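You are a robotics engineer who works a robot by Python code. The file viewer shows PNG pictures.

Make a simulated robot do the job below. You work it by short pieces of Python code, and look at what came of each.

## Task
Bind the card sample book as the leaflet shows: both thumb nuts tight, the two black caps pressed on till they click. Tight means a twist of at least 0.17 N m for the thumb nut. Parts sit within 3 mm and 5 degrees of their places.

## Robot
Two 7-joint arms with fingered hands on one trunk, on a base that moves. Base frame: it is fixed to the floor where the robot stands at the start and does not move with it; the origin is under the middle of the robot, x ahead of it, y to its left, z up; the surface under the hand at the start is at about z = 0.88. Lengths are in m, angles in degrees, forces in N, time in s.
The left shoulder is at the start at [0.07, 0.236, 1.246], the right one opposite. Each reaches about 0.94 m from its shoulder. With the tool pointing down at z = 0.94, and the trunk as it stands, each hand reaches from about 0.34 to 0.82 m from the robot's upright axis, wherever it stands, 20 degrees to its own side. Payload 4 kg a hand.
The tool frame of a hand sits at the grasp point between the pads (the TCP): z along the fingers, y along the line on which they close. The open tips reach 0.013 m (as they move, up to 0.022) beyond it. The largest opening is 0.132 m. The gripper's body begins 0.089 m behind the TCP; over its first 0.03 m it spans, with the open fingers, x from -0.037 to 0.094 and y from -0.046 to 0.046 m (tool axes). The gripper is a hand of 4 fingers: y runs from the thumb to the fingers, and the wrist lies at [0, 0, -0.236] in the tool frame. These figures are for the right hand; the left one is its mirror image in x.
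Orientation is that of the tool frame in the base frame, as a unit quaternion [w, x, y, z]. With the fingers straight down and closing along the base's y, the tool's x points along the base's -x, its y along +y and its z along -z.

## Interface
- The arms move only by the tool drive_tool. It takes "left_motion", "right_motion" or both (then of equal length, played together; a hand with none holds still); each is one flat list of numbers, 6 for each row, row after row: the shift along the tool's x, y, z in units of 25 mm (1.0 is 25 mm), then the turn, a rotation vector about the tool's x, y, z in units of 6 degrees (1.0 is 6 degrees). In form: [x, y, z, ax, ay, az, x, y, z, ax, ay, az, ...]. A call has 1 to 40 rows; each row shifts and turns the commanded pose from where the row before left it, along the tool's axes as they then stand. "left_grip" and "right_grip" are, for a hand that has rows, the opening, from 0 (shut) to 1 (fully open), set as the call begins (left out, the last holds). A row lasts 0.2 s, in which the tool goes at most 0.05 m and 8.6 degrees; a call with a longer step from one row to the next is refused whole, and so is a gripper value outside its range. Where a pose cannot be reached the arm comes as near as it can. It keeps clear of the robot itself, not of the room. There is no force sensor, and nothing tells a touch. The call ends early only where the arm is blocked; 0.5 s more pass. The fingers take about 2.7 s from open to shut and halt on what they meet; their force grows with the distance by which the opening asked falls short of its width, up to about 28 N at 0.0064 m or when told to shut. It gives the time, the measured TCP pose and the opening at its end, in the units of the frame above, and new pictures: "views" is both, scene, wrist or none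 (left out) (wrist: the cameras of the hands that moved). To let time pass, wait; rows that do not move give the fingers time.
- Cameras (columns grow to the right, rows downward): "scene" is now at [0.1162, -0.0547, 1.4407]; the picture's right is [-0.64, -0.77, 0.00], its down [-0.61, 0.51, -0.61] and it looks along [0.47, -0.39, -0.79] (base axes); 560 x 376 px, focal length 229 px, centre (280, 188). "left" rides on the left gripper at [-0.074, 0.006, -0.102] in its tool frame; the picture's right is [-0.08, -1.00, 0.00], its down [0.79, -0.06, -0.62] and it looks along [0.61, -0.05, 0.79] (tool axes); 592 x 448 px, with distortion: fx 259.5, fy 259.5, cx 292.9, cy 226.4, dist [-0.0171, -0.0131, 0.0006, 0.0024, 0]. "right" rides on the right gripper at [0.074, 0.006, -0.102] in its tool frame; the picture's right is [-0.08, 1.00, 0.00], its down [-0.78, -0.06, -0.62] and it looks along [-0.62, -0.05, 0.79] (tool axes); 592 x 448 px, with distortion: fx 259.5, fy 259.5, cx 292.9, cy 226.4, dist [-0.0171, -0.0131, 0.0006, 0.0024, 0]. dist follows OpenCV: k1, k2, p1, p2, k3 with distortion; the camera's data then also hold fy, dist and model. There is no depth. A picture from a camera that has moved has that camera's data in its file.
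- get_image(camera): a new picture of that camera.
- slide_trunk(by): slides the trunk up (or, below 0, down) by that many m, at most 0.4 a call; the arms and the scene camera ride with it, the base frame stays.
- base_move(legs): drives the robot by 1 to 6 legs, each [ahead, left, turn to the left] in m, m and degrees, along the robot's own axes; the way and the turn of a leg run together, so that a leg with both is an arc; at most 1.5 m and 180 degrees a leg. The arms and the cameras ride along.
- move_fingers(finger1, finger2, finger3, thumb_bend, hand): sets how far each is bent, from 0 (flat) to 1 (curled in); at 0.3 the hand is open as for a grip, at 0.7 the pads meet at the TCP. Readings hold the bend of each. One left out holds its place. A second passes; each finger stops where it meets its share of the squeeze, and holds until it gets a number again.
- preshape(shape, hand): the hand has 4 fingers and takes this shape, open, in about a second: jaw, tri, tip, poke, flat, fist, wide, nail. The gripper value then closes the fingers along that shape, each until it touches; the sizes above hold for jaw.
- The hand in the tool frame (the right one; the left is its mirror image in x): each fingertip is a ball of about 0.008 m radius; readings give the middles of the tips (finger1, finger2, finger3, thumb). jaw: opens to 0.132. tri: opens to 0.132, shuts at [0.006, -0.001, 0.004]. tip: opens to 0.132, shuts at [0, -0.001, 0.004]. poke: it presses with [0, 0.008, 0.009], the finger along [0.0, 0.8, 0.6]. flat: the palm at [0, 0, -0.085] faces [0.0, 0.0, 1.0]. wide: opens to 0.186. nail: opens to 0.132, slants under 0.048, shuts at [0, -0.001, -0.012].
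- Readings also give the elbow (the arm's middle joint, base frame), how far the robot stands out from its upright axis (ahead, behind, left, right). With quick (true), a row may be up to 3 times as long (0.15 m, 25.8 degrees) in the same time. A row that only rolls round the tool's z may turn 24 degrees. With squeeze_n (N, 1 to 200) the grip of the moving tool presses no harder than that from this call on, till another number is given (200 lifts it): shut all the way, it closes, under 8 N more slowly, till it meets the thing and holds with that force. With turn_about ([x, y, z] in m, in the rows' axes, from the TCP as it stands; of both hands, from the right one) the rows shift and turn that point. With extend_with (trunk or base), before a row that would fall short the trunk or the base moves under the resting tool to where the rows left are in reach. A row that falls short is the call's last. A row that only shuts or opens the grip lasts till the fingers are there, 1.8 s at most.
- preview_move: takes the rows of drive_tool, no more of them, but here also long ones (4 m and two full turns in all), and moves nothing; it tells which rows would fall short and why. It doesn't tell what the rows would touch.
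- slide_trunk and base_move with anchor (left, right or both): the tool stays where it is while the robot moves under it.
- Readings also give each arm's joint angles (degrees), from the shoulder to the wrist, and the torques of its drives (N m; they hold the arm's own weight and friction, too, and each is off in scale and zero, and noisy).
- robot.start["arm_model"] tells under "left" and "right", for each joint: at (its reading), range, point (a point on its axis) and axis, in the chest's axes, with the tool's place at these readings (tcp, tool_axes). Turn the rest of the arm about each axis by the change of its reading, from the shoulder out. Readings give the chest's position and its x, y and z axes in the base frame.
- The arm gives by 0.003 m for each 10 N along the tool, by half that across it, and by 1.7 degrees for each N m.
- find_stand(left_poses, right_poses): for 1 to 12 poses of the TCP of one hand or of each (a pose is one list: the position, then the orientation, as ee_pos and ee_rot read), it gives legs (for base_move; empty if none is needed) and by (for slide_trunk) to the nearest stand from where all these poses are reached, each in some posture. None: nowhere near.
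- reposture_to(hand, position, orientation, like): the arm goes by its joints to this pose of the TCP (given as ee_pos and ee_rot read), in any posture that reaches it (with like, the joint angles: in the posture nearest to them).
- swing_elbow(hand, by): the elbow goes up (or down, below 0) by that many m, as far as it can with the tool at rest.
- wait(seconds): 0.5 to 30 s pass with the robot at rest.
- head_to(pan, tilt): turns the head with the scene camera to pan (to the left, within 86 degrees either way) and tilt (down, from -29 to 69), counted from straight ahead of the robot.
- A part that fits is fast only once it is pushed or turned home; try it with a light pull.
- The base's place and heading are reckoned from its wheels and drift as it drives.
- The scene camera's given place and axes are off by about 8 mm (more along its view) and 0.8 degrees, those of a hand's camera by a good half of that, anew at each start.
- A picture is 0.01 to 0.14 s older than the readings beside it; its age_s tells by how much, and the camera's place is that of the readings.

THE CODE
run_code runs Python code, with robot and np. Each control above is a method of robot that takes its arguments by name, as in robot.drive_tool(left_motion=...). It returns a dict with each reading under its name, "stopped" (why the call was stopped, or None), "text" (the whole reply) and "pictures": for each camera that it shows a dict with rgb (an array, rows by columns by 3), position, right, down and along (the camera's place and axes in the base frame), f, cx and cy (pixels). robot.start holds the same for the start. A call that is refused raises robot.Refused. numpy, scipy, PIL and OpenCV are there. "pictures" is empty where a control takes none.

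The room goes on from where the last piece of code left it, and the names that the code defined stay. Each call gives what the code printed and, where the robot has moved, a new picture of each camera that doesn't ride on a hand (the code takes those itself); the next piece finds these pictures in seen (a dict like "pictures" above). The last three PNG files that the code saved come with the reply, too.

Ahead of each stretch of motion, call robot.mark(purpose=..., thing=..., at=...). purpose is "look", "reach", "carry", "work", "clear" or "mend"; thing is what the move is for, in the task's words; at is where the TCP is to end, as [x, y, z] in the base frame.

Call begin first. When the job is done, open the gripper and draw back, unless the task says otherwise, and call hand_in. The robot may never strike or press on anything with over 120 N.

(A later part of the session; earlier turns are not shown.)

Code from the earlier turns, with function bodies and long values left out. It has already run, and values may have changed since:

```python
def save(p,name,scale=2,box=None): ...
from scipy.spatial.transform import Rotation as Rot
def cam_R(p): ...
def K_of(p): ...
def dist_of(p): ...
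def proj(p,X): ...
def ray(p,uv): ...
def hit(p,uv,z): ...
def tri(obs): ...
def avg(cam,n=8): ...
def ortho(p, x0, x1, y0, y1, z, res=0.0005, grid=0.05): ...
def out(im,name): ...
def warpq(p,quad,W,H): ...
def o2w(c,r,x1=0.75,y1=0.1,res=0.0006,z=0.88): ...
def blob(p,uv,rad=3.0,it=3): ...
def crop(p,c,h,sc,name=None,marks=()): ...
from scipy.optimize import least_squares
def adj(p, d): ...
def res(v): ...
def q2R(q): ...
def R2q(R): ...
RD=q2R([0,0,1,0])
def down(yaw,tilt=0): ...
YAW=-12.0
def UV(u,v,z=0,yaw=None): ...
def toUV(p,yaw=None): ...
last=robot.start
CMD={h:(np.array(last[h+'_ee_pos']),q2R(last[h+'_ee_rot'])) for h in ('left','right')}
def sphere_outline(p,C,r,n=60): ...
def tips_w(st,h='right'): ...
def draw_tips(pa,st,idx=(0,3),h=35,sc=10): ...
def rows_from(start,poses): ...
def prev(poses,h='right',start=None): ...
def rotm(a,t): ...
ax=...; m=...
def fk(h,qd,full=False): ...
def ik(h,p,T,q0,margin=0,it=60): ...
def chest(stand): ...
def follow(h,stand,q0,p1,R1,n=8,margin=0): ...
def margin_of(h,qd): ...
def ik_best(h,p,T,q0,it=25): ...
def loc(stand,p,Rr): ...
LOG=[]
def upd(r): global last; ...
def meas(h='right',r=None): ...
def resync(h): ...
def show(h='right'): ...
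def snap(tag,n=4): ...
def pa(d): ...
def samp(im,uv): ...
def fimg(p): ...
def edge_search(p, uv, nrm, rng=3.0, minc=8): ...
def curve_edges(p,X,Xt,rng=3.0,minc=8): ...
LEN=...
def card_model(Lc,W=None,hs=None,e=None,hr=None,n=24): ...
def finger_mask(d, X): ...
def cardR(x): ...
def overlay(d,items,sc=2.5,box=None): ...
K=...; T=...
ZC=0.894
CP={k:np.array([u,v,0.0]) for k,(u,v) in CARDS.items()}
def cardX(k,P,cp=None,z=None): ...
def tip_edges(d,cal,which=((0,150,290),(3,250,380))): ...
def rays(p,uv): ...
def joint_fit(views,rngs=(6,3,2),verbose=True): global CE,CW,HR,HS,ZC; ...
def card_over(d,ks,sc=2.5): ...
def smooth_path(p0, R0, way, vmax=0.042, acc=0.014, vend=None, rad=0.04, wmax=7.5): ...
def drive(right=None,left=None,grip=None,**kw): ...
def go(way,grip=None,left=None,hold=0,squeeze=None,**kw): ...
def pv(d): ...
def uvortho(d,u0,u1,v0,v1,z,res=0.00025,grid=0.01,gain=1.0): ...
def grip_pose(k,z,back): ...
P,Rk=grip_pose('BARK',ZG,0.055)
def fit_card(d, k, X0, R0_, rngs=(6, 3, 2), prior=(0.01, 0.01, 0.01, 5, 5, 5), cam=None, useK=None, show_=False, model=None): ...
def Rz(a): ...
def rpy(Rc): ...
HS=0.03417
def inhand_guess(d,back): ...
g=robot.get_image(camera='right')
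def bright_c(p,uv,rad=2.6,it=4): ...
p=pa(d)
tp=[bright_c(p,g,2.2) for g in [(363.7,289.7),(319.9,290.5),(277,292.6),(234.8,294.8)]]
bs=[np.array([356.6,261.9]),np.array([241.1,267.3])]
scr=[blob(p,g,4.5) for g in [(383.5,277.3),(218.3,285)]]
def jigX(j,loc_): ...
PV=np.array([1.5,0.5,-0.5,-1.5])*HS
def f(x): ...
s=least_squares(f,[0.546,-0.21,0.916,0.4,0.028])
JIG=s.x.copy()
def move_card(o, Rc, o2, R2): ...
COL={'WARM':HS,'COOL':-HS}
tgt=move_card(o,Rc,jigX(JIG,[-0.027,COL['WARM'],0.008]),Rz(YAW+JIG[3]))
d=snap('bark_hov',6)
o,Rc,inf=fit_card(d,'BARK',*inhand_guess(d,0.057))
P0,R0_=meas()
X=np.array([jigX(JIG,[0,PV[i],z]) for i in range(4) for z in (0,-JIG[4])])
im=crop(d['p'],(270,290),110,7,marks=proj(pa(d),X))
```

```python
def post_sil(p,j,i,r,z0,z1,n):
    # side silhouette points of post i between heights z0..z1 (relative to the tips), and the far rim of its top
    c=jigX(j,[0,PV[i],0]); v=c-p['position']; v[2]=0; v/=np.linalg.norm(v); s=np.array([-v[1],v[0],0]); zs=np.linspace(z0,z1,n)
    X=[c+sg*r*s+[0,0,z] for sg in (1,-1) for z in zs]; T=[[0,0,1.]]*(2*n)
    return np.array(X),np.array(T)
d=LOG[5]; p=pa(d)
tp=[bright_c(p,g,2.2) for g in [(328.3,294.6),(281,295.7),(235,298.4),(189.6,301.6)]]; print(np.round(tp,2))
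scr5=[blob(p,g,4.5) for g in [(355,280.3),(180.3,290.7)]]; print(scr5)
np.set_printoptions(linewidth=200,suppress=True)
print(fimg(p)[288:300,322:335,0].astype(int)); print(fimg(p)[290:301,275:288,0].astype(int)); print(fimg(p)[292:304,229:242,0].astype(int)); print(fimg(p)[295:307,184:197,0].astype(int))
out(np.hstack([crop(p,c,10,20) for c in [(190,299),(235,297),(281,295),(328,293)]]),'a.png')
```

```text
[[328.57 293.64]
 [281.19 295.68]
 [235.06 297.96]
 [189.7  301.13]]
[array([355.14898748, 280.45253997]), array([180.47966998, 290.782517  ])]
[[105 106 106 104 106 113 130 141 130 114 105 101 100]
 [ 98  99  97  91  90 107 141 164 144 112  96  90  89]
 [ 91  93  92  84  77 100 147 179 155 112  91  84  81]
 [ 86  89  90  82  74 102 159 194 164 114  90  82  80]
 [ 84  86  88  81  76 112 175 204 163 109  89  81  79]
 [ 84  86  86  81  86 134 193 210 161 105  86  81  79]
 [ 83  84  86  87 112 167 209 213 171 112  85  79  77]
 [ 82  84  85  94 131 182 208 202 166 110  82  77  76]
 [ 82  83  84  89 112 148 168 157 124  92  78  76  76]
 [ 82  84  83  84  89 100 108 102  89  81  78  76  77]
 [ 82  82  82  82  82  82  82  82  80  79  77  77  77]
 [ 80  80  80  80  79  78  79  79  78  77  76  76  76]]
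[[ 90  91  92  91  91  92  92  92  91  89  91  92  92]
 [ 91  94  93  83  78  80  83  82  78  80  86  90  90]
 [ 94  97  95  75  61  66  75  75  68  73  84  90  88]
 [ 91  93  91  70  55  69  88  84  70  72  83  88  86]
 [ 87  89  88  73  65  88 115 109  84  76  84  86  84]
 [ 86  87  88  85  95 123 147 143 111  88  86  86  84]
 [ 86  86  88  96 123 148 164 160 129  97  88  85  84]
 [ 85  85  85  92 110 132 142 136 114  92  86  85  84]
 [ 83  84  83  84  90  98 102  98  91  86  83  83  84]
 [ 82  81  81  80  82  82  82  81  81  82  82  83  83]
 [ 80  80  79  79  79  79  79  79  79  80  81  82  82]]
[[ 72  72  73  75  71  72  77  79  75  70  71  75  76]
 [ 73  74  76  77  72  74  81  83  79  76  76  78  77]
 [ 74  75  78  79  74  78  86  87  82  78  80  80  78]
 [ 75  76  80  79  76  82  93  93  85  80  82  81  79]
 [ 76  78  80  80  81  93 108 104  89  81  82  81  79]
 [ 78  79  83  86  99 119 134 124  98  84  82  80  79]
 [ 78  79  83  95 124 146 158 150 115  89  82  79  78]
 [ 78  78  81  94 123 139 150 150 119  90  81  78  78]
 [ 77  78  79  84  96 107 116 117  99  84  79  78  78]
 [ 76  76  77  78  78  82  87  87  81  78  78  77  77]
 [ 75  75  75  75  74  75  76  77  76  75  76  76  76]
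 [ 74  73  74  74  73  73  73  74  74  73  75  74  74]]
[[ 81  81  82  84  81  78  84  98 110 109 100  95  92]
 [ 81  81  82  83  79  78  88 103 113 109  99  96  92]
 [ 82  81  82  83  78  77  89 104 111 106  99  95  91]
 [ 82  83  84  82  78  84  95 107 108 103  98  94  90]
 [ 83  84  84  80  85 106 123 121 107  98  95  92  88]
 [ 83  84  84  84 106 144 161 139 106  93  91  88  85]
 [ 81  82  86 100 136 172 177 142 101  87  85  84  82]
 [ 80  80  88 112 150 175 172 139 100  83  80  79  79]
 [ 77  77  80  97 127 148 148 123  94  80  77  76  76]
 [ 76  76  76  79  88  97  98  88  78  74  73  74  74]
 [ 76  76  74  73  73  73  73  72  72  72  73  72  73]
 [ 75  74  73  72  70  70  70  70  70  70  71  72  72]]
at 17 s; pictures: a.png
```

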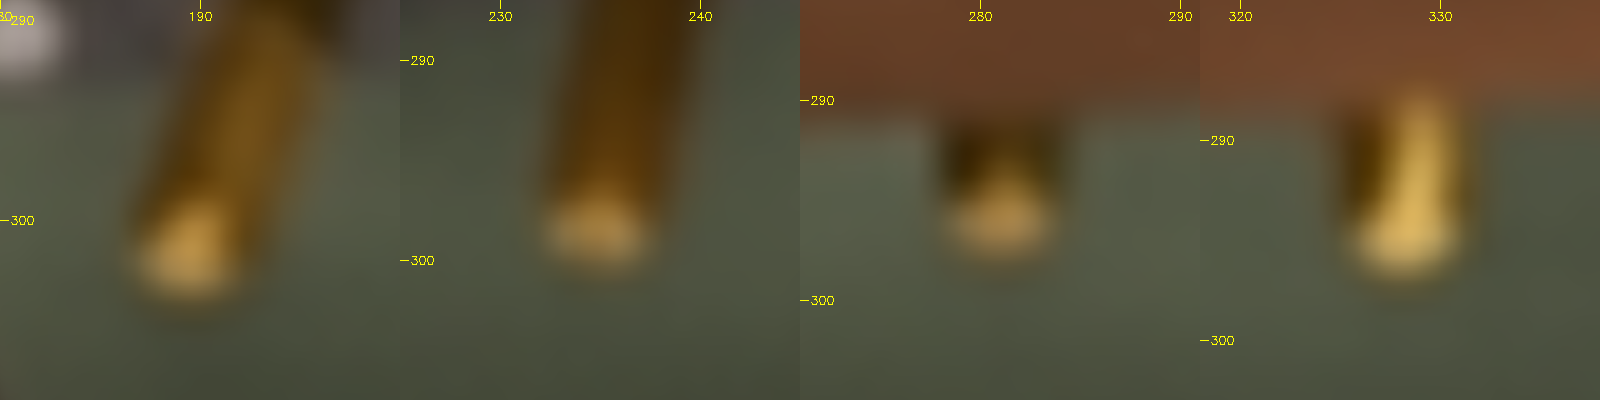

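```python
TIPOFF=np.array([[-0.27,1.0],[-0.05,0.3],[0.0,0.4],[-0.15,0.3]])
def fit_jig(d,tp,w=(1,1,1,1),scr=None):
    p=pa(d)
    def f(x):
        r=[(proj(p,jigX(x,[0,PV[i],0]))-tp[i])*w[i]*np.array([1/0.15,1/0.35]) for i in range(4) if w[i]>0]
        r.append((x[:3]-JIG[:3])/0.002); r.append([(x[3]-JIG[3])/0.2])
        return np.concatenate(r)
    s=least_squares(f,JIG[:4],x_scale=[1e-3,1e-3,1e-3,1]); return s.x,np.round([proj(p,jigX(s.x,[0,PV[i],0]))-tp[i] for i in range(4)],2)
j,e=fit_jig(d,np.array(tp)+TIPOFF); print(np.round(j,4),e.tolist())
def injig(j,X): return Rz(YAW+j[3]).inv().apply(X-UV(j[0],j[1],j[2]))
print('screws',[np.round(injig(j,hit(p,s_,j[2]-0.029)),4) for s_ in scr5])
j4,e=fit_jig(LOG[4],np.array([[363.96,288.79],[320,290.42],[277.11,292.33],[235.06,293.42]])+TIPOFF); print(np.round(j4,4),e.tolist())
for i in range(2):
    pa4=pa(LOG[4]); 
    print('screw v4',np.round(injig(j4,hit(pa4,scr[i],j4[2]-0.029)),4))
for dd,jj in ((LOG[3],None),(LOG[4],j4),(LOG[5],j)):
    for pri in [(0.01,0.01,0.01,5,5,5)]:
        o,Rc,inf=fit_card(dd,'BARK',*inhand_guess(dd,0.056),prior=pri); C=cam_R(pa(dd))
        print(dd['tag'],'in cam',np.round(C@(o-pa(dd)['position']),4),np.round(np.degrees(Rot.from_matrix(C@Rc.as_matrix()).as_rotvec()),2), None if jj is None else np.round(injig(jj,o),4))
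```

```text
[ 0.5446 -0.2085  0.9162  0.1962] [[0.07, -0.71], [-0.01, 0.49], [-0.21, 0.52], [0.14, -0.28]]
screws [array([ 0.0212,  0.0773, -0.029 ]), array([ 0.0222, -0.0763, -0.029 ])]
[ 0.5445 -0.2092  0.918   0.1741] [[-0.01, -0.54], [0.04, 0.25], [-0.07, -0.13], [0.04, 0.42]]
screw v4 [ 0.0213  0.0773 -0.029 ]
screw v4 [ 0.0222 -0.0774 -0.029 ]
bark_grip in cam [0.0051 0.0317 0.1629] [-109.65 -101.07  -34.07] None
bark_c1 in cam [0.0051 0.0322 0.1637] [-109.78 -100.94  -34.33] [-0.0412  0.0039  0.0214]
bark_hov in cam [0.0052 0.0316 0.1616] [-109.83 -101.1   -33.07] [-0.0302  0.0333  0.0095]
at 17 s; pictures: none, as the robot has not moved
```

```python
import matplotlib; matplotlib.use('Agg'); import matplotlib.pyplot as plt
o,Rc,inf=fit_card(LOG[4],'BARK',*inhand_guess(LOG[4],0.056)); p4=pa(LOG[4])
P,T,K=card_model(LEN['BARK'],n=120); X=o+Rc.apply(P); m=finger_mask(LOG[4],X)&(proj(p4,X)[:,1]>5)
fig,ax=plt.subplots(2,3,figsize=(15,8)); ax=ax.ravel()
for dd in LOG[3:6]:
    pp=dict(p4); pp['rgb']=dd['p']['rgb']; pp.pop('fl',None)
    e,n,ok=curve_edges(pp,X,Rc.apply(T),2.5,4); r=((e-proj(p4,X))*n).sum(1)
    for a,k in zip(ax,(0,1,2,4,5)):
        s=(K==k)&m&ok; a.plot(np.where(s)[0],r[s],'.-',label=dd['tag']); a.set_title(str(k)); a.set_ylim(-1.5,1.5); a.grid(True)
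ax[0].legend(); plt.savefig('a.png'); plt.close()
```

```text
Traceback (most recent call last):
  File "code25", line 2, in <module>
    import matplotlib; matplotlib.use('Agg'); import matplotlib.pyplot as plt
    ^^^^^^^^^^^^^^^^^
ModuleNotFoundError: No module named 'matplotlib'
at 17 s; pictures: none, as the robot has not moved
```

```python
o,Rc,inf=fit_card(LOG[4],'BARK',*inhand_guess(LOG[4],0.056)); p4=pa(LOG[4])
P,T,K=card_model(LEN['BARK'],n=40); X=o+Rc.apply(P); m=finger_mask(LOG[4],X)&(proj(p4,X)[:,1]>5)
for k in (0,1,2,4,5):
  print(k)
  for dd in LOG[3:6]:
    pp=dict(p4); pp['rgb']=dd['p']['rgb']; pp.pop('fl',None)
    e,n,ok=curve_edges(pp,X,Rc.apply(T),2.5,4); r=((e-proj(p4,X))*n).sum(1)
    s=(K==k)&m; print('  ',' '.join('%5.2f'%x for x in r[s]))
```

```text
0
    0.05  0.42  0.29  0.31  0.66  0.64  0.50  0.63  2.10  0.50  0.58  0.39  0.65  0.56  0.88  0.60  0.33  0.97  1.10  1.12  0.77  0.82  0.86
   -0.07 -0.19  0.23  0.13  0.07  0.01 -0.06 -0.19 -0.45  0.09  0.53  0.16  2.69 -0.05  0.41 -0.08 -0.01 -0.54  0.25 -0.06 -0.14 -0.00 -0.01
    1.20  1.09  1.12  1.26  1.07  1.04  1.19 -0.10 -0.39 -0.09  0.32  0.05  2.84  0.03  0.50 -0.16  0.02 -0.36 -0.05  0.07 -0.15 -0.05 -0.05
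1
    0.13  0.24  0.17  0.15  0.10 -0.04 -0.09  0.03  0.16  0.00  0.18  0.13  0.09 -1.29  0.39  0.53  0.69  1.35  0.21 -2.18  1.43  0.34  0.85  1.10  0.37  1.31  0.81  0.75  0.76  0.76
   -0.03  0.00 -0.01 -0.15  0.11 -0.15 -0.08 -0.01 -0.01  0.03  0.01  0.04 -0.16 -2.31  0.17 -0.06  0.03  0.02  0.13 -0.10  0.02 -0.03 -0.03  0.10 -0.04  0.03 -0.09 -0.10 -0.04  0.47
   -0.04 -0.11 -0.10 -0.26  0.14 -0.08 -0.04  0.09  0.02  0.04  0.05 -0.05 -0.14 -1.76  0.09 -0.10  0.02 -0.00  0.14 -0.14 -0.05 -0.16 -0.13  0.01 -0.07  0.04 -0.09 -0.14  0.02  0.03
2
    0.69  0.63  0.51  0.49  0.48  0.50 -1.44 -1.78  0.62  0.57  0.26  0.50
    0.06  0.45 -0.02  0.09  0.30  0.08  0.03  0.11 -0.32  0.18 -0.06 -0.17
    0.12  0.27  0.33 -3.09  0.21  0.05  0.10  0.15 -0.05 -2.96 -0.09 -0.23
4
   -0.17 -0.24 -0.58 -0.80 -0.90 -0.56 -0.42 -0.41 -0.33 -0.38 -0.19 -0.01
   -0.57 -0.58 -0.80 -0.91 -0.59 -0.42 -0.25 -0.36 -0.37 -0.61 -0.52 -0.48
   -0.39 -0.62 -0.80 -0.90  2.94  2.96 -0.29  0.05 -0.01 -0.11 -0.13 -0.21
5
    2.33  2.17  1.95  1.52  3.05 -0.51 -0.53  3.10 -0.36  1.74  1.97  2.24
   -0.51 -0.18 -0.12  0.16  0.12 -0.42  0.81  0.63  0.31  1.28  1.62  1.86
    1.84  1.74  1.46 -0.08  0.05  2.52  3.00 -0.43 -0.68  1.30  1.47  1.74
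at 17 s; pictures: none, as the robot has not moved
```

```python
def edge_first(p,uv,nrm,rng=3.0,minc=5):
    im=fimg(p); s=np.arange(-rng-1.5,rng+1.51,0.25); tg=np.stack([-nrm[:,1],nrm[:,0]],-1)
    pr=np.mean([samp(im,uv[:,None]+s[None,:,None]*nrm[:,None]+o*tg[:,None]) for o in (-0.4,0.4)],0)
    G=(pr[:,2:]-pr[:,:-2])/0.5; g=np.linalg.norm(G,axis=-1); ss=s[1:-1]; res=[];ok=[]
    for i in range(len(uv)):
        gi=g[i]; m=np.abs(ss)<=rng; thr=max(minc,0.3*(gi*m).max())
        pk=[j for j in range(1,len(ss)-1) if m[j] and gi[j]>=thr and gi[j]>=gi[j-1] and gi[j]>gi[j+1]]
        if not pk or not(3<uv[i,0]<im.shape[1]-4 and 3<uv[i,1]<im.shape[0]-4): res.append(uv[i]);ok.append(False);continue
        j=pk[0]; gp=G[i]@G[i,j]/gi[j]; w=np.clip(gp-0.6*gp[j],0,None)*(np.abs(ss-ss[j])<=1.25)
        res.append(uv[i]+(w*ss).sum()/w.sum()*nrm[i]); ok.append(True)
    return np.array(res),np.array(ok)
def out_normals(P,K,hs=None):
    hs=hs or HS; N=np.zeros_like(P); N[K==0,1]=1;N[K==1,1]=-1;N[K==2,0]=1;N[K==3,0]=-1
    for k,sg in ((4,1),(5,-1)): N[K==k]=np.array([0,sg*hs/2,0])-P[K==k]
    return N/np.linalg.norm(N,axis=1)[:,None]
def card_edges(d,p,o,Rc,P,T,K,N,rg,useK=None):
    X=o+Rc.apply(P); uv=proj(p,X); m=finger_mask(d,X)&(uv[:,0]>-1000)
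    if rg>3.5: m&=K<4
    if useK is not None: m&=np.isin(K,useK)
    idx=np.where(m)[0]; uv=uv[idx]
    if len(idx)==0: return idx,uv,uv
    t=proj(p,X[idx]+Rc.apply(T[idx])*1e-4)-uv; t/=np.linalg.norm(t,axis=1)[:,None]; n=np.stack([t[:,1],-t[:,0]],-1)
    n*=np.sign(((proj(p,X[idx]+Rc.apply(N[idx])*1e-4)-uv)*n).sum(1))[:,None]
    e,ok=(edge_first if rg<=3.5 else edge_search)(p,uv,n,rg,4); return idx[ok],e[ok],n[ok]
def fit_card(d,k,X0,R0_,rngs=(8,5,3,2),prior=(0.01,0.01,0.01,5,5,5),cam=None,useK=None):
    p=cam or pa(d); P,T,K=card_model(LEN[k],n=60); N=out_normals(P,K); x=np.zeros(6)
    def pose(x): return X0+R0_.apply(x[:3]),R0_*Rot.from_rotvec(np.radians(x[3:]))
    for rg in rngs:
        idx,e,n=card_edges(d,p,*pose(x),P,T,K,N,rg,useK)
        def f(x):
            o,Rc=pose(x); r=((proj(p,o+Rc.apply(P[idx]))-e)*n).sum(1)/0.25
            return np.r_[np.sign(r)*np.sqrt(np.log1p(r*r)),x/np.array(prior)]
        s=least_squares(f,x,x_scale=[1e-3]*3+[1]*3); x=s.x
    o,Rc=pose(x); r=((proj(p,o+Rc.apply(P[idx]))-e)*n).sum(1); cov=np.sqrt(np.diag(np.linalg.inv(s.jac.T@s.jac)))
    return o,Rc,dict(res=round(float(np.median(np.abs(r))),2),n=np.bincount(K[idx],minlength=6).tolist(),bias=[round(float(np.median(r[K[idx]==k_])),2) if (K[idx]==k_).any() else None for k_ in range(6)],sd=np.round(cov*[1e3,1e3,1e3,1,1,1],2),X=o+Rc.apply(P),e=e)
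for dd,jj in ((LOG[3],None),(LOG[4],j4),(LOG[5],j)):
    o,Rc,inf=fit_card(dd,'BARK',*inhand_guess(dd,0.056)); C=cam_R(pa(dd))
    print(dd['tag'],'in cam',np.round(C@(o-pa(dd)['position']),4),rpy(Rc), None if jj is None else np.round(injig(jj,o),4),inf['res'],inf['n'],inf['bias'])
for dd in LOG[1:4]:
  for k in ('NIGHT','OCEAN','IVORY'):
    try:
        o,Rc,inf=fit_card(dd,k,UV(CP[k][0],CP[k][1],ZC),Rz(YAW+CP[k][2])); print(dd['tag'],k,np.round(toUV(o),4),rpy(Rc),inf['res'],inf['n'],inf['bias'])
    except Exception as ex: print(dd['tag'],k,'-')
```

```text
bark_grip in cam [0.0052 0.0317 0.1629] [-0.81 -0.4   0.74] None 0.14 [29, 39, 11, 0, 12, 12] [-0.06, -0.01, 0.09, None, 0.51, 0.35]
bark_c1 in cam [0.005  0.0321 0.1635] [-0.62 -0.41  0.76] [-0.0415  0.0039  0.0216] 0.11 [35, 45, 12, 0, 12, 12] [-0.02, -0.01, -0.02, None, 0.57, 0.66]
bark_hov in cam [0.005  0.0322 0.1637] [0.34 0.02 0.24] [-0.0285  0.033   0.0082] 0.1 [32, 46, 12, 0, 12, 12] [0.01, -0.0, -0.0, None, 0.35, 0.65]
h1 NIGHT [ 0.4791 -0.3707  0.8969] [-0.65 -0.01  0.28] 0.17 [22, 23, 12, 0, 12, 12] [0.04, 0.01, 0.02, None, 0.3, -0.08]
h1 OCEAN [ 0.4434 -0.5307  0.8942] [ 0.   -0.17  0.55] 0.09 [17, 20, 12, 0, 12, 12] [0.08, -0.0, -0.05, None, -0.02, 0.02]
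h1 IVORY [ 0.5869 -0.3695  0.8955] [-0.18  0.3   0.35] 0.11 [36, 60, 12, 12, 12, 12] [0.01, 0.0, -0.05, 0.07, -0.18, -0.29]
bark_pre NIGHT [ 0.4797 -0.3714  0.8947] [-1.07  0.15  0.37] 0.12 [12, 12, 12, 0, 12, 12] [0.02, 0.03, 0.02, None, 0.93, 0.26]
bark_pre OCEAN [ 0.443  -0.5334  0.8931] [-0.82  1.24  0.24] 0.16 [2, 6, 12, 0, 3, 12] [-0.02, 0.05, -0.03, None, 0.79, 0.75]
numpy/_core/fromnumeric.py:3860: RuntimeWarning: Mean of empty slice.
  return _methods._mean(a, axis=axis, dtype=dtype,
numpy/_core/_methods.py:144: RuntimeWarning: invalid value encountered in scalar divide
  ret = ret.dtype.type(ret / rcount)
bark_pre IVORY [ 0.5872 -0.3708  0.8954] [0.   0.   0.31] nan [0, 0, 0, 0, 0, 0] [None, None, None, None, None, None]
bark_grip NIGHT [ 0.4801 -0.3705  0.8963] [-1.14 -0.79  0.18] 0.12 [2, 11, 12, 0, 12, 12] [-0.0, -0.03, 0.0, None, 1.11, 0.45]
bark_grip OCEAN [ 0.4438 -0.5317  0.8953] [-0.29  1.94  0.29] 0.18 [1, 4, 12, 0, 0, 12] [-0.01, 0.06, 0.04, None, None, 0.66]
bark_grip IVORY [ 0.5841 -0.3669  0.8976] [ 0.35 -1.43  1.61] 0.03 [5, 0, 0, 1, 0, 0] [-0.02, None, None, -0.0, None, None]
at 17 s; pictures: none, as the robot has not moved
```

```python
d=LOG[5]; o,Rc,inf=fit_card(d,'BARK',*inhand_guess(d,0.056))
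j[3]=0.3
tgt=move_card(o,Rc,jigX(j,[0,HS,0.005]),Rc)
go([tgt],acc=0.007,vend=0.003,hold=1)
d=snap('bark_over',6); p=pa(d)
o,Rc,inf=fit_card(d,'BARK',*inhand_guess(d,0.056)); print(np.round(toUV(o),4),rpy(Rc),np.round(cam_R(p)@(o-p['position']),4))
X=np.array([jigX(j,[0,PV[i],z]) for i in range(4) for z in (0,-JIG[4])])
im=crop(d['p'],(265,270),110,7,marks=proj(pa(d),X)); out(im[400:1100],'b.png')
```

```text
t 18.6 right uvz [ 0.4891 -0.1746  0.9277] err mm [ 1.6 -1.5 -0.6] deg [-0.04  0.09  0.05] w 0.0539 j [74.7, 54.2, -97.5, 109.9, -73.5, -14.6, 66.1]
[ 0.5526 -0.1743  0.9236] [-0.32 -0.07  0.16] [0.0058 0.0388 0.1687]
at 19 s; pictures: scene, b.png
```

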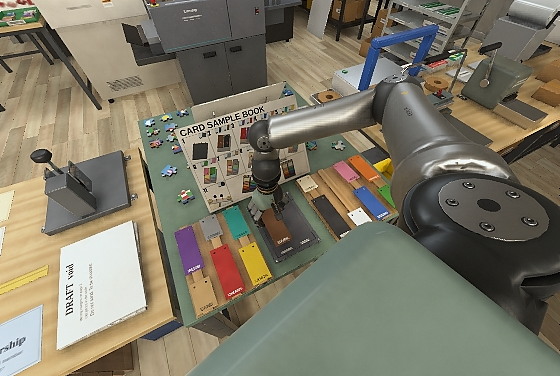

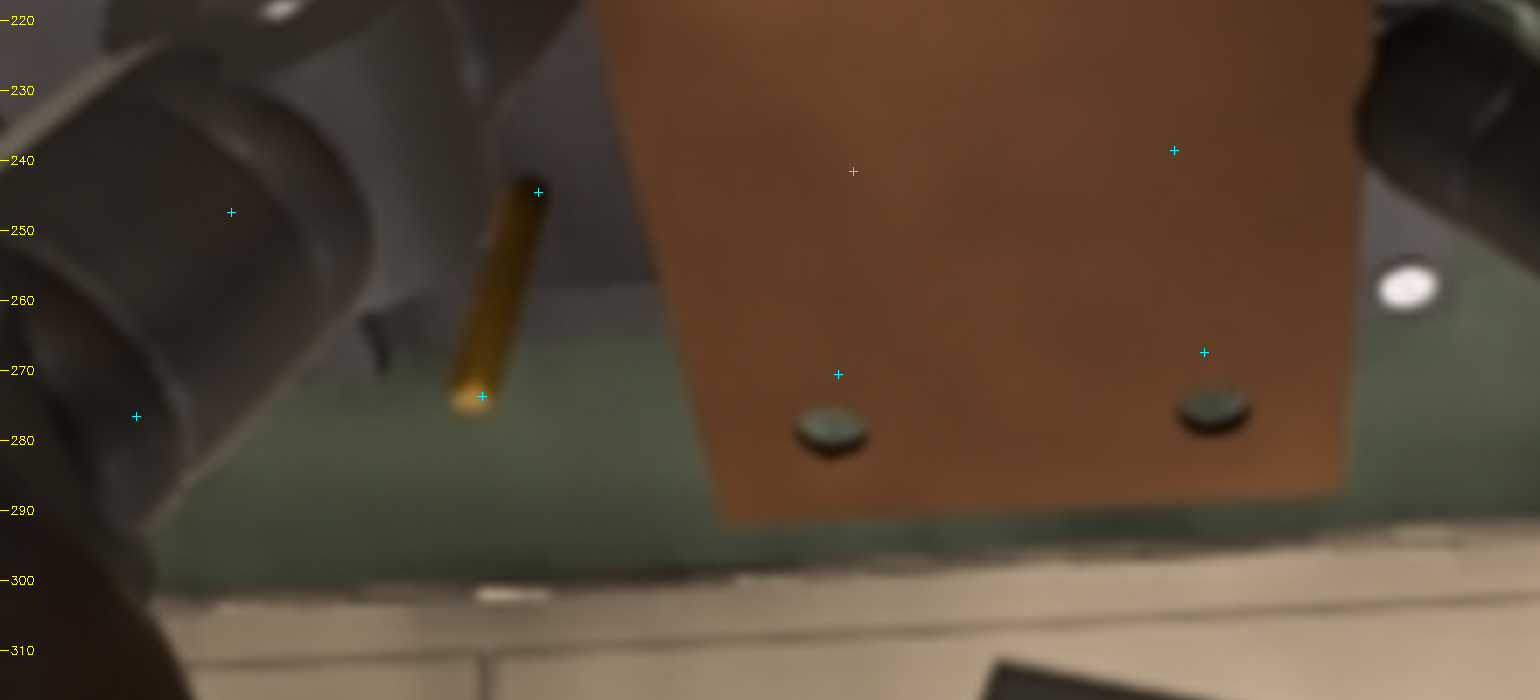

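```python
d=LOG[6]; p=pa(d)
t3=bright_c(p,(222.3,274.2),2.2); s1=blob(p,(356,258.2),5.2); print(t3,s1)
JOBS=[ (LOG[4],{'t0':np.array([363.96,288.79])+TIPOFF[0],'t1':np.array([320,290.42])+TIPOFF[1],'t2':np.array([277.11,292.33])+TIPOFF[2],'t3':np.array([235.06,293.42])+TIPOFF[3]+[0,0.8],'s0':scr[0],'s1':scr[1],'b0':bs[0],'b3':bs[1]}),
 (LOG[5],{**{'t%d'%i:tp[i]+TIPOFF[i] for i in range(4)},'s0':scr5[0],'b2':np.array([241,268.6]),'b3':np.array([200.6,271.2])}),
 (LOG[6],{'t2':t3+TIPOFF[2],'s0':s1,'b2':np.array([230.6,244.3])})]
JM=dict(h=0.029,su=0.0217,sv=0.0773,sz=-0.029,dz=0.0)
def jfeat(k,m):
    i=int(k[1])
    if k[0]=='t': return np.array([0,PV[i],m['dz'] if i in (0,3) else 0])
    if k[0]=='b': return np.array([0,PV[i],-m['h']])
    return np.array([m['su'],m['sv']*(1 if i==0 else -1),m['sz']])
SIG={'t':np.array([0.15,0.3]),'b':np.array([0.3,0.4]),'s':np.array([0.12,0.12])}
def jig_bundle(J):
    ks=list(JM); n=len(J)
    def f(x):
        m=dict(zip(ks,x[:5])); r=[]
        for i,(d,ob) in enumerate(J):
            dv=x[6+6*i:12+6*i]; c=adj(pa(d),dv)
            r+=[(proj(c,jigX([JIG[0],JIG[1],JIG[2],x[5]],jfeat(k,m)))-uv)/SIG[k[0]] for k,uv in ob.items()]
            r+=[dv[:3]/0.0015,np.degrees(dv[3:])/0.15]
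        r.append((x[:5]-np.array([0.029,0.0217,0.0773,-0.029,0]))/0.003)
        return np.concatenate(r)
    s=least_squares(f,np.r_[[JM[k] for k in ks],0.3,np.zeros(6*n)],x_scale='jac'); x=s.x
    JM.update(zip(ks,x[:5])); JIG[3]=x[5]
    for i,(d,ob) in enumerate(J):
        d['dv']=x[6+6*i:12+6*i]; print(d['tag'],np.round(d['dv'][:3]*1e3,1),np.round(np.degrees(d['dv'][3:]),2),{k:np.round(proj(pv(d),jigX(JIG,jfeat(k,JM)))-uv,1).tolist() for k,uv in ob.items()})
    print({k:round(v,4) for k,v in JM.items()},JIG[3],np.round(np.sqrt(np.diag(np.linalg.inv(s.jac.T@s.jac)))[:6],4))
jig_bundle(JOBS)
def to_cam(p,o,Rc): C=cam_R(p); return C@(o-p['position']),C@Rc.as_matrix()
def from_cam(p,oc,Mc): C=cam_R(p); return p['position']+C.T@oc,Rot.from_matrix(C.T@Mc)
o,Rc,inf=fit_card(LOG[5],'BARK',*inhand_guess(LOG[5],0.056)); HC=to_cam(pa(LOG[5]),o,Rc)
for dd in LOG[4:7]:
    o,Rc,inf=fit_card(dd,'BARK',*from_cam(pv(dd),*HC),rngs=(2.5,2),cam=pv(dd)); print(dd['tag'],np.round(injig(JIG,o),4),rpy(Rc),np.round(to_cam(pv(dd),o,Rc)[0],4),inf['bias'])
```

```text
[222.53803966 273.72326571] [356.05101536 258.16339381]
bark_c1 [ 0.1 -0.1 -0.1] [0.03 0.01 0.12] {'t0': [0.0, -0.1], 't1': [-0.0, 0.0], 't2': [-0.0, -0.2], 't3': [0.0, 0.4], 's0': [-0.0, 0.1], 's1': [-0.0, -0.1], 'b0': [-0.1, -0.0], 'b3': [-0.0, -0.0]}
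bark_hov [-0.7  0.8 -1.4] [-0.09  0.02 -0.04] {'t0': [0.1, -0.4], 't1': [-0.0, 0.0], 't2': [-0.1, 0.1], 't3': [0.0, 0.1], 's0': [0.0, 0.0], 'b2': [0.1, 0.2], 'b3': [0.2, -0.1]}
bark_over [-0.1  0.6 -0.1] [-0.03  0.02 -0.02] {'t2': [-0.0, -0.0], 's0': [0.0, -0.0], 'b2': [0.2, 0.2]}
{'h': np.float64(0.0296), 'su': np.float64(0.0218), 'sv': np.float64(0.0775), 'sz': np.float64(-0.0289), 'dz': np.float64(0.0007)} 0.2651046975878212 [0.0002 0.001  0.0004 0.0009 0.0002 0.1311]
bark_c1 [-0.0416  0.004   0.0219] [-0.54 -0.36  0.66] [0.005  0.0322 0.1636] [-0.0, -0.01, -0.02, None, 0.58, 0.66]
bark_hov [-0.0285  0.033   0.0086] [ 0.33 -0.05  0.28] [0.005  0.0322 0.1638] [0.04, 0.0, 0.0, None, 0.32, 0.65]
bark_over [0.0002 0.0347 0.0067] [ 0.46 -0.15  0.21] [0.005  0.0322 0.1635] [0.0, -0.01, -0.02, None, 0.36, 0.5]
at 19 s; pictures: none, as the robot has not moved
```

```python
tgt=move_card(o,Rc,jigX(JIG,[0,HS,0.003]),Rc); tgt2=(tgt[0]+[0,0,-0.009],tgt[1])
go([tgt,tgt2],acc=0.003,vmax=0.004,vend=0.003,rad=0.002)
d=snap('bark_in',6); p=pa(d)
o,Rc,inf=fit_card(d,'BARK',*from_cam(p,*HC),rngs=(3,2),useK=(0,1,2)); print(np.round(toUV(o),4),rpy(Rc),np.round(to_cam(p,o,Rc)[0],4))
im=crop(d['p'],(265,270),110,7); out(im[400:1100],'b.png')
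```

```text
t 19.9 right uvz [ 0.4876 -0.1731  0.9162] err mm [0.3 0.6 0.5] deg [-0.16  0.08  0.05] w 0.0539 j [73.3, 53.7, -98.0, 108.7, -72.0, -15.6, 65.1]
[ 0.5443 -0.175   0.9115] [ 0.23 -0.9   0.2 ] [0.0049 0.0328 0.163 ]
at 20 s; pictures: scene, b.png
```

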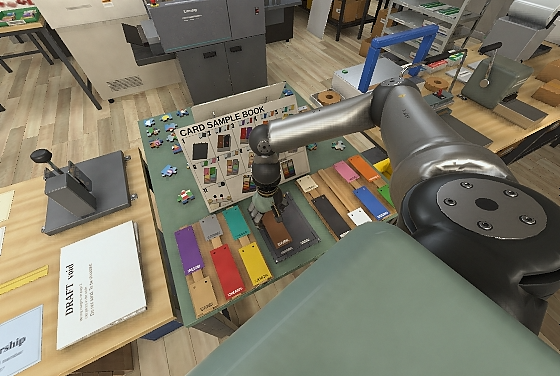

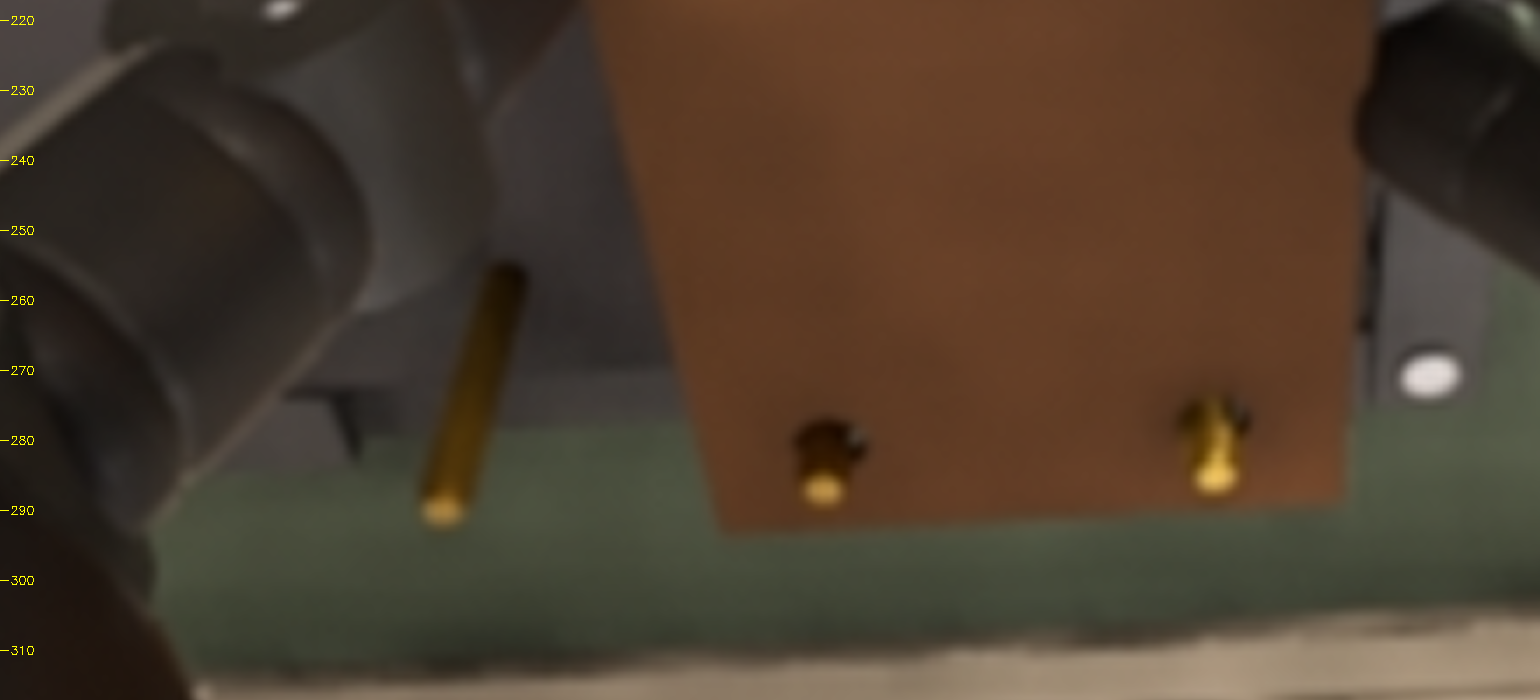

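```python
go([(CMD['right'][0]+UV(-0.0003,0,-0.011),CMD['right'][1])],acc=0.004,vmax=0.005,vend=0.003)
d=snap('bark_low',3); im1=crop(d['p'],(265,270),110,6)[340:1000]
robot.mark(purpose='clear',thing='BARK card',at=[float(x) for x in CMD['right'][0]+[0,0,0.04]])
drive([CMD['right']],grip=0.064/0.132); show()
d=snap('bark_rel',3); out(np.vstack([im1,crop(d['p'],(265,270),110,6)[340:1000]]),'b.png'); save(d['p'],'a.png',2)
```

```text
t 20.8 right uvz [ 0.4872 -0.1726  0.905 ] err mm [0.2 1.1 0.3] deg [-0.16  0.08  0.05] w 0.0539 j [72.2, 53.3, -98.3, 107.6, -70.7, -16.3, 64.1]
t 22.0 right uvz [ 0.4869 -0.1728  0.905 ] err mm [-0.2  0.9  0.3] deg [-0.04  0.09  0.05] w 0.063 j [72.2, 53.3, -98.3, 107.6, -70.7, -16.3, 64.2]
at 22 s; pictures: scene, b.png, a.png
```

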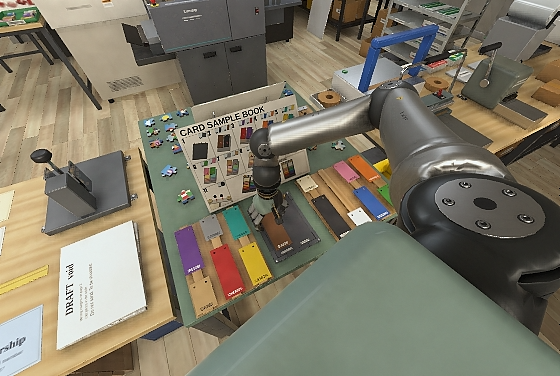

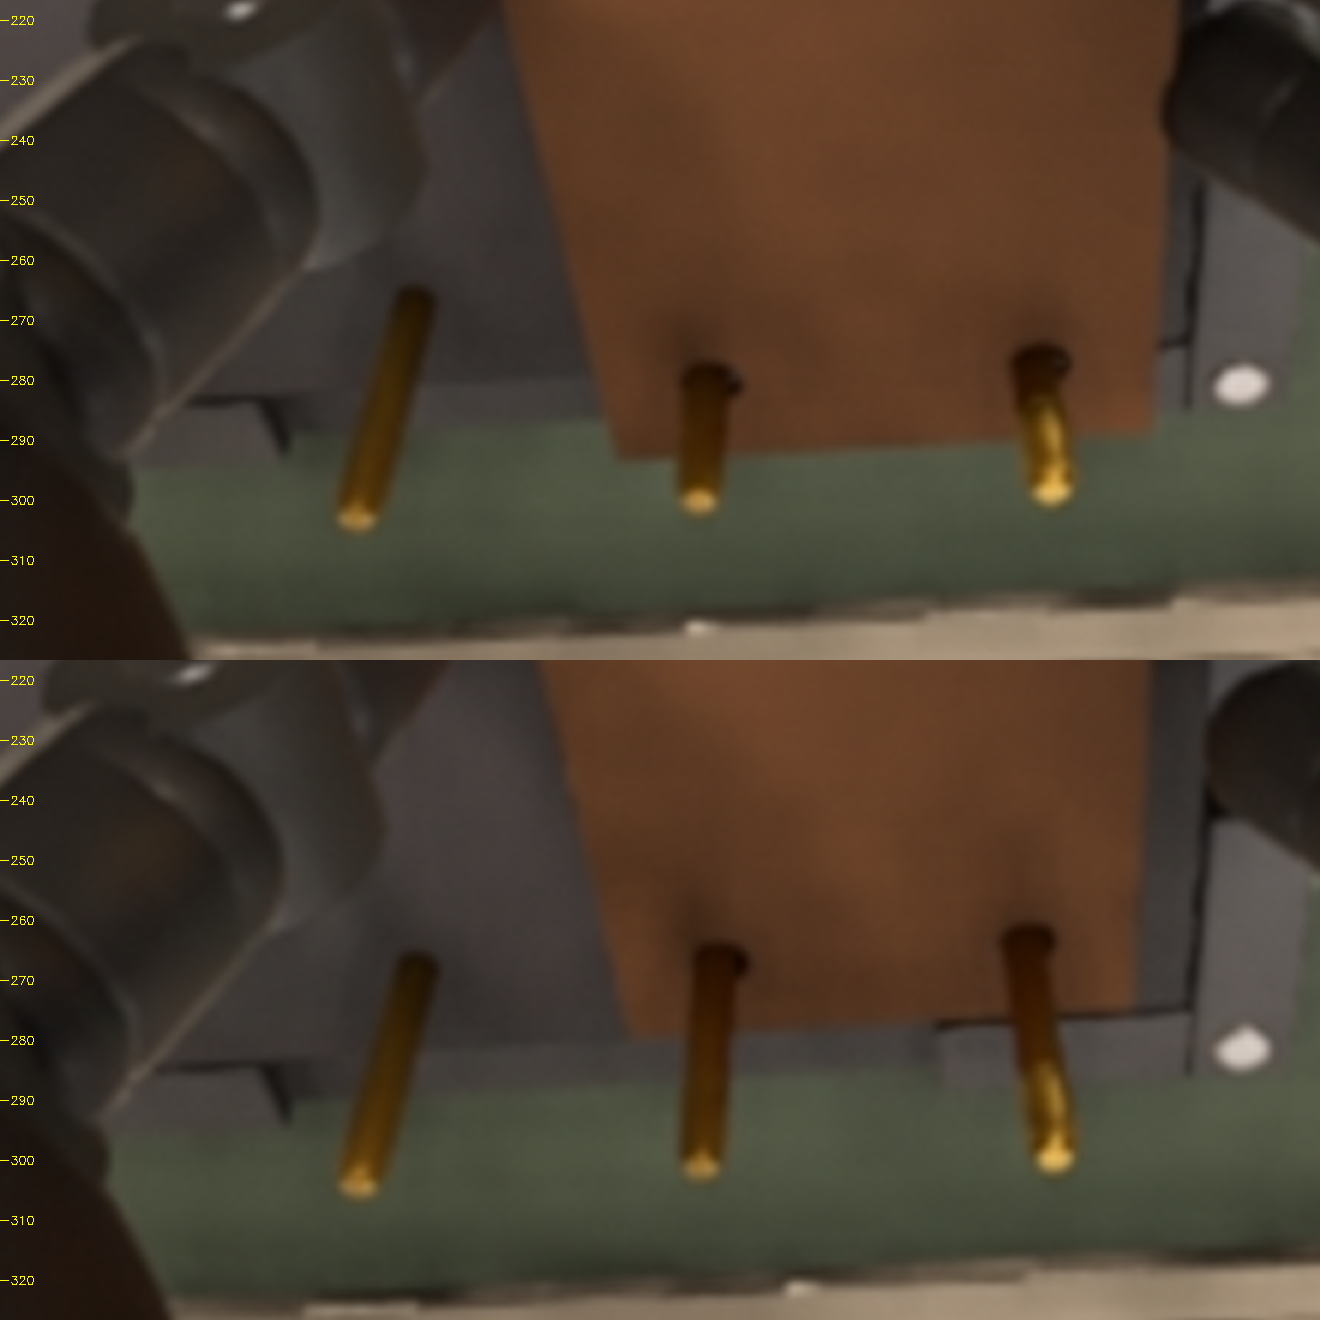

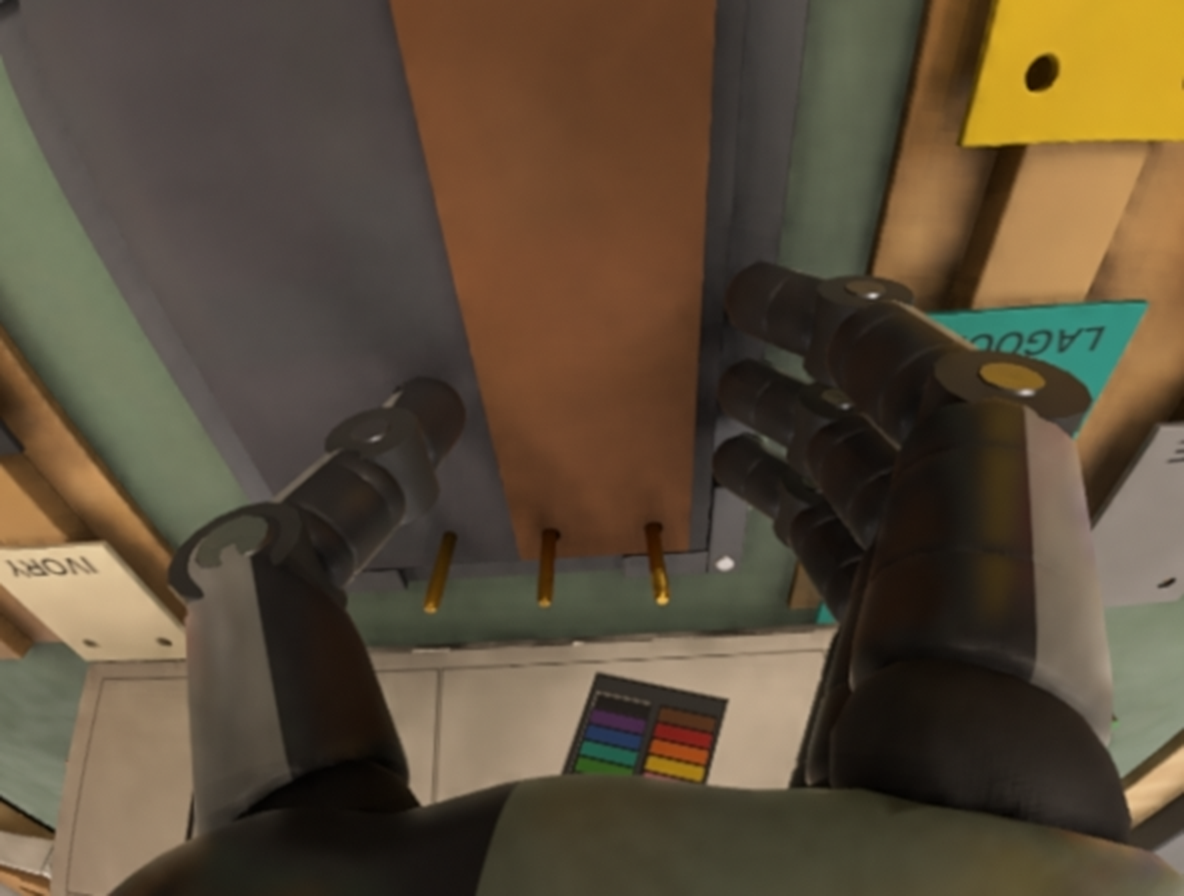

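```python
def jig_obs(d,cam,keys,search=2):
    ob={}
    for k in keys:
        X=jigX(JIG,jfeat(k,JM)); g=proj(cam,X)
        if not finger_mask(d,X[None])[0]: continue
        if k[0]=='t': i=int(k[1]); ob[k]=bright_c(d['p'],g-TIPOFF[i],2.2,6)+TIPOFF[i]
        elif k[0]=='s': ob[k]=blob(d['p'],g,5.2,5)
    return ob
def cam_fit(d,ob,sp=0.0015):
    def f(dv):
        c=adj(pa(d),dv); r=np.concatenate([(proj(c,jigX(JIG,jfeat(k,JM)))-uv)/SIG[k[0]] for k,uv in ob.items()])
        return np.r_[np.sign(r)*2*np.sqrt(np.log1p(r*r/4)),dv[:3]/sp,np.degrees(dv[3:])/0.12]
    def f0(dv):
        c=adj(pa(d),dv); r=np.concatenate([(proj(c,jigX(JIG,jfeat(k,JM)))-uv)/SIG[k[0]] for k,uv in ob.items()])
        return np.r_[r,dv[:3]/sp,np.degrees(dv[3:])/0.12]
    s=least_squares(f0,np.zeros(6),x_scale=1e-3); s=least_squares(f,s.x,x_scale=1e-3); d['dv']=s.x
    return {k:np.round(proj(pv(d),jigX(JIG,jfeat(k,JM)))-uv,1).tolist() for k,uv in ob.items()}
for d in LOG[7:10]:
    ob=jig_obs(d,pa(d),['t0','t1','t2','s0']); e=cam_fit(d,ob); JOBS.append((d,ob))
jig_bundle(JOBS)
for d in LOG[4:10]:
    o,Rc=from_cam(pv(d),*HC); print(d['tag'],'rigid card',np.round(injig(JIG,o)*1e3,1),'by cam reading',np.round(injig(JIG,from_cam(pa(d),*HC)[0])*1e3,1),'tcp',np.round(injig(JIG,meas('right',d['st'])[0])*1e3,1))
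for d in LOG[7:9]:
    o,Rc,inf=fit_card(d,'BARK',*from_cam(pv(d),*HC),rngs=(3,2),useK=(0,1,2),cam=pv(d)); print(np.round(injig(JIG,o)*1e3,1),rpy(Rc))
d=LOG[9]; o,Rc,inf=fit_card(d,'BARK',jigX(JIG,[0,HS,-0.028]),Rz(YAW+JIG[3]),rngs=(5,3,2),useK=(0,1,2),cam=pv(d),prior=(.002,.002,.003,.1,.1,3)); print(np.round(injig(JIG,o)*1e3,1),rpy(Rc),inf['res'])
```

```text
bark_c1 [ 0.2  0.1 -0.3] [ 0.11 -0.02  0.16] {'t0': [0.1, 0.1], 't1': [-0.0, 0.0], 't2': [-0.0, -0.2], 't3': [0.0, 0.7], 's0': [-0.0, 0.0], 's1': [-0.0, -0.1], 'b0': [-0.1, 0.0], 'b3': [0.0, 0.1]}
bark_hov [-0.6  0.9 -1.6] [-0.05 -0.02 -0.06] {'t0': [0.1, -0.1], 't1': [-0.0, -0.0], 't2': [-0.1, -0.1], 't3': [-0.0, 0.2], 's0': [-0.0, -0.0], 'b2': [0.1, 0.2], 'b3': [0.2, -0.1]}
bark_over [-0.1  0.6 -0.1] [-0.02  0.02 -0.04] {'t2': [-0.0, -0.0], 's0': [0.0, -0.0], 'b2': [0.2, 0.2]}
bark_in [ 0.4  0.1 -0.6] [-0.06 -0.    0.  ] {'t0': [-0.0, -0.2], 't1': [0.0, -0.1], 't2': [-0.0, 0.1], 's0': [0.0, 0.0]}
bark_low [0.7 0.5 0. ] [-0.03  0.09 -0.  ] {'t0': [-0.0, -0.1], 't1': [-0.1, 0.0], 't2': [0.0, 0.0], 's0': [0.0, 0.0]}
bark_rel [0.8 0.1 0.3] [-0.08  0.03 -0.03] {'t0': [0.0, -0.5], 't1': [-0.1, 0.1], 't2': [0.0, 0.1], 's0': [0.0, 0.1]}
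{'h': np.float64(0.0295), 'su': np.float64(0.0215), 'sv': np.float64(0.0774), 'sz': np.float64(-0.0288), 'dz': np.float64(0.001)} 0.2065423984175464 [0.0002 0.0009 0.0003 0.0008 0.0001 0.1174]
bark_c1 rigid card [-41.6   3.9  21.9] by cam reading [-41.3   3.8  21.8] tcp [-99.8   6.4  25.7]
bark_hov rigid card [-28.6  33.    8.7] by cam reading [-28.4  33.6   6.8] tcp [-85.3  35.4  12.7]
bark_over rigid card [ 0.3 34.6  6.4] by cam reading [-0.2 34.7  5.9] tcp [-55.3  34.7  10.1]
bark_in rigid card [-0.4 34.7 -6.4] by cam reading [-0.2 34.3 -7.1] tcp [-56.8  36.3  -1.4]
bark_low rigid card [ -0.3  34.8 -16. ] by cam reading [ -0.9  33.9 -16.3] tcp [-57.2  36.8 -12.6]
bark_rel rigid card [ -0.7  34.6 -16.4] by cam reading [ -1.3  33.8 -16.4] tcp [-57.6  36.6 -12.6]
[-0.3 34.6 -5.4] [ 0.22 -0.97  0.19]
[ -0.5  34.7 -14.9] [ 0.12 -1.05  0.25]
[  0.3  34.6 -28.1] [-0.04  0.1   0.3 ] 0.09
at 22 s; pictures: none, as the robot has not moved
```

```python
JIG0=JIG.copy()
def mount():
    P=[];M=[]
    for d in LOG:
        P0,R0_=meas('right',d['st']); p=pa(d); P.append(R0_.inv().apply(p['position']-P0)); M.append(R0_.inv()*Rot.from_matrix(cam_R(p).T))
    return np.median(P,0),Rot.concatenate(M).mean()
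MNT=mount(); print(MNT[0])
def snap(tag,n=4):
    p=avg('right',n); d=dict(tag=tag,p=p,st={k:v for k,v in last.items() if k!='pictures'},cmd=CMD['right']); LOG.append(d); return d
def pc(d):
    P,Rr=d['cmd']; q=dict(d['p']); q['position']=P+Rr.apply(MNT[0]); q['right'],q['down'],q['along']=(Rr*MNT[1]).as_matrix().T; return q
def finger_mask(d,X,cam=None):
    p=cam or pa(d); st=d['st']; Rr=Rot.from_matrix(cam_R(p).T)*MNT[1].inv(); P0=p['position']-Rr.apply(MNT[0])
    uv=proj(p,X); ok=np.ones(len(X),bool); w=X-p['position']; w=w/np.linalg.norm(w,axis=1)[:,None]
    for i,t in enumerate(np.array(st['right_fingertips'])):
        sg=1 if i<3 else -1
        for f in np.linspace(0,1,14):
            yk=sg*(abs(t[1])*(1-f)+0.035*f+0.018*np.sin(np.pi*f)); c=P0+Rr.apply([t[0],yk,t[2]*(1-f)-0.085*f])
            v=c-p['position'];D=np.linalg.norm(v)
            ok&=np.arccos(np.clip(w@v/D,-1,1))>np.arcsin(min(1,(0.0095+0.004*f)/D))
    return ok&(uv[:,1]<382)
for k,Lc in {'BARK':.1765,'NIGHT':.1765,'CHERRY':.1586,'PLUM':.1586,'MANGO':.1408,'OCEAN':.1408,'LEMON':.1228,'LAGOON':.1228,'ROSE':.1048,'GRASS':.1048,'SAND':.0868,'STONE':.0868,'IVORY':.0688,'SNOW':.0688}.items(): LEN[k]=Lc
BACK={k:0.055 for k in LEN}; BACK.update(ROSE=0.052,GRASS=0.052,SAND=0.044,STONE=0.044,IVORY=0.031,SNOW=0.031)
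ORDER=['BARK','NIGHT','CHERRY','PLUM','MANGO','OCEAN','LEMON','LAGOON','ROSE','GRASS','SAND','STONE','IVORY','SNOW']
SIDE={k:(1 if i%2==0 else -1) for i,k in enumerate(ORDER)}; LEVEL={k:i//2 for i,k in enumerate(ORDER)}
OPEN=0.064/0.132; ST={}
def fl(x): return [float(a) for a in x]
def reach(k):
    P,Rk=grip_pose(k,0.923,BACK[k]); p0,R0_=CMD['right']
    robot.mark(purpose='reach',thing=k+' card',at=fl([P[0],P[1],0.899]))
    go([(np.array([p0[0],p0[1],0.952]),R0_),(np.array([P[0],P[1],0.948]),Rk),(P,Rk)],rad=0.022,vend=0.006,hold=1)
    d=snap(k+'_pre'); p=pc(d)
    o,Rc,inf=fit_card(d,k,UV(CP[k][0],CP[k][1],ZC),Rz(YAW+CP[k][2]),rngs=(10,5,3,2),cam=p,prior=(0.006,0.006,0.001,0.25,0.25,3))
    print(k,'at',np.round(toUV(o),4),rpy(Rc),'expected',np.round(CP[k],4),inf['res'],inf['n'],inf['bias'])
    ST[k]=dict(o=o,Rc=Rc,inf=inf)
    return overlay(d,[(proj(p,inf['X']),(0,255,255))],1.5)
out(reach('NIGHT'),'a.png')
```

```text
[ 0.06900608  0.00396041 -0.10605855]
t 24.5 right uvz [ 0.4249 -0.3712  0.9239] err mm [ 0.5 -0.4  0.9] deg [-0.01  0.11 -0.02] w 0.0633 j [75.0, 86.1, -104.4, 116.0, -63.5, -13.3, 38.5]
NIGHT at [ 0.481  -0.371   0.8936] [-0.01  0.37  0.31] expected [ 0.4794 -0.3717  0.4324] 0.08 [50, 52, 12, 0, 12, 12] [0.02, 0.0, 0.01, None, 0.62, -0.0]
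at 25 s; pictures: scene, a.png
```

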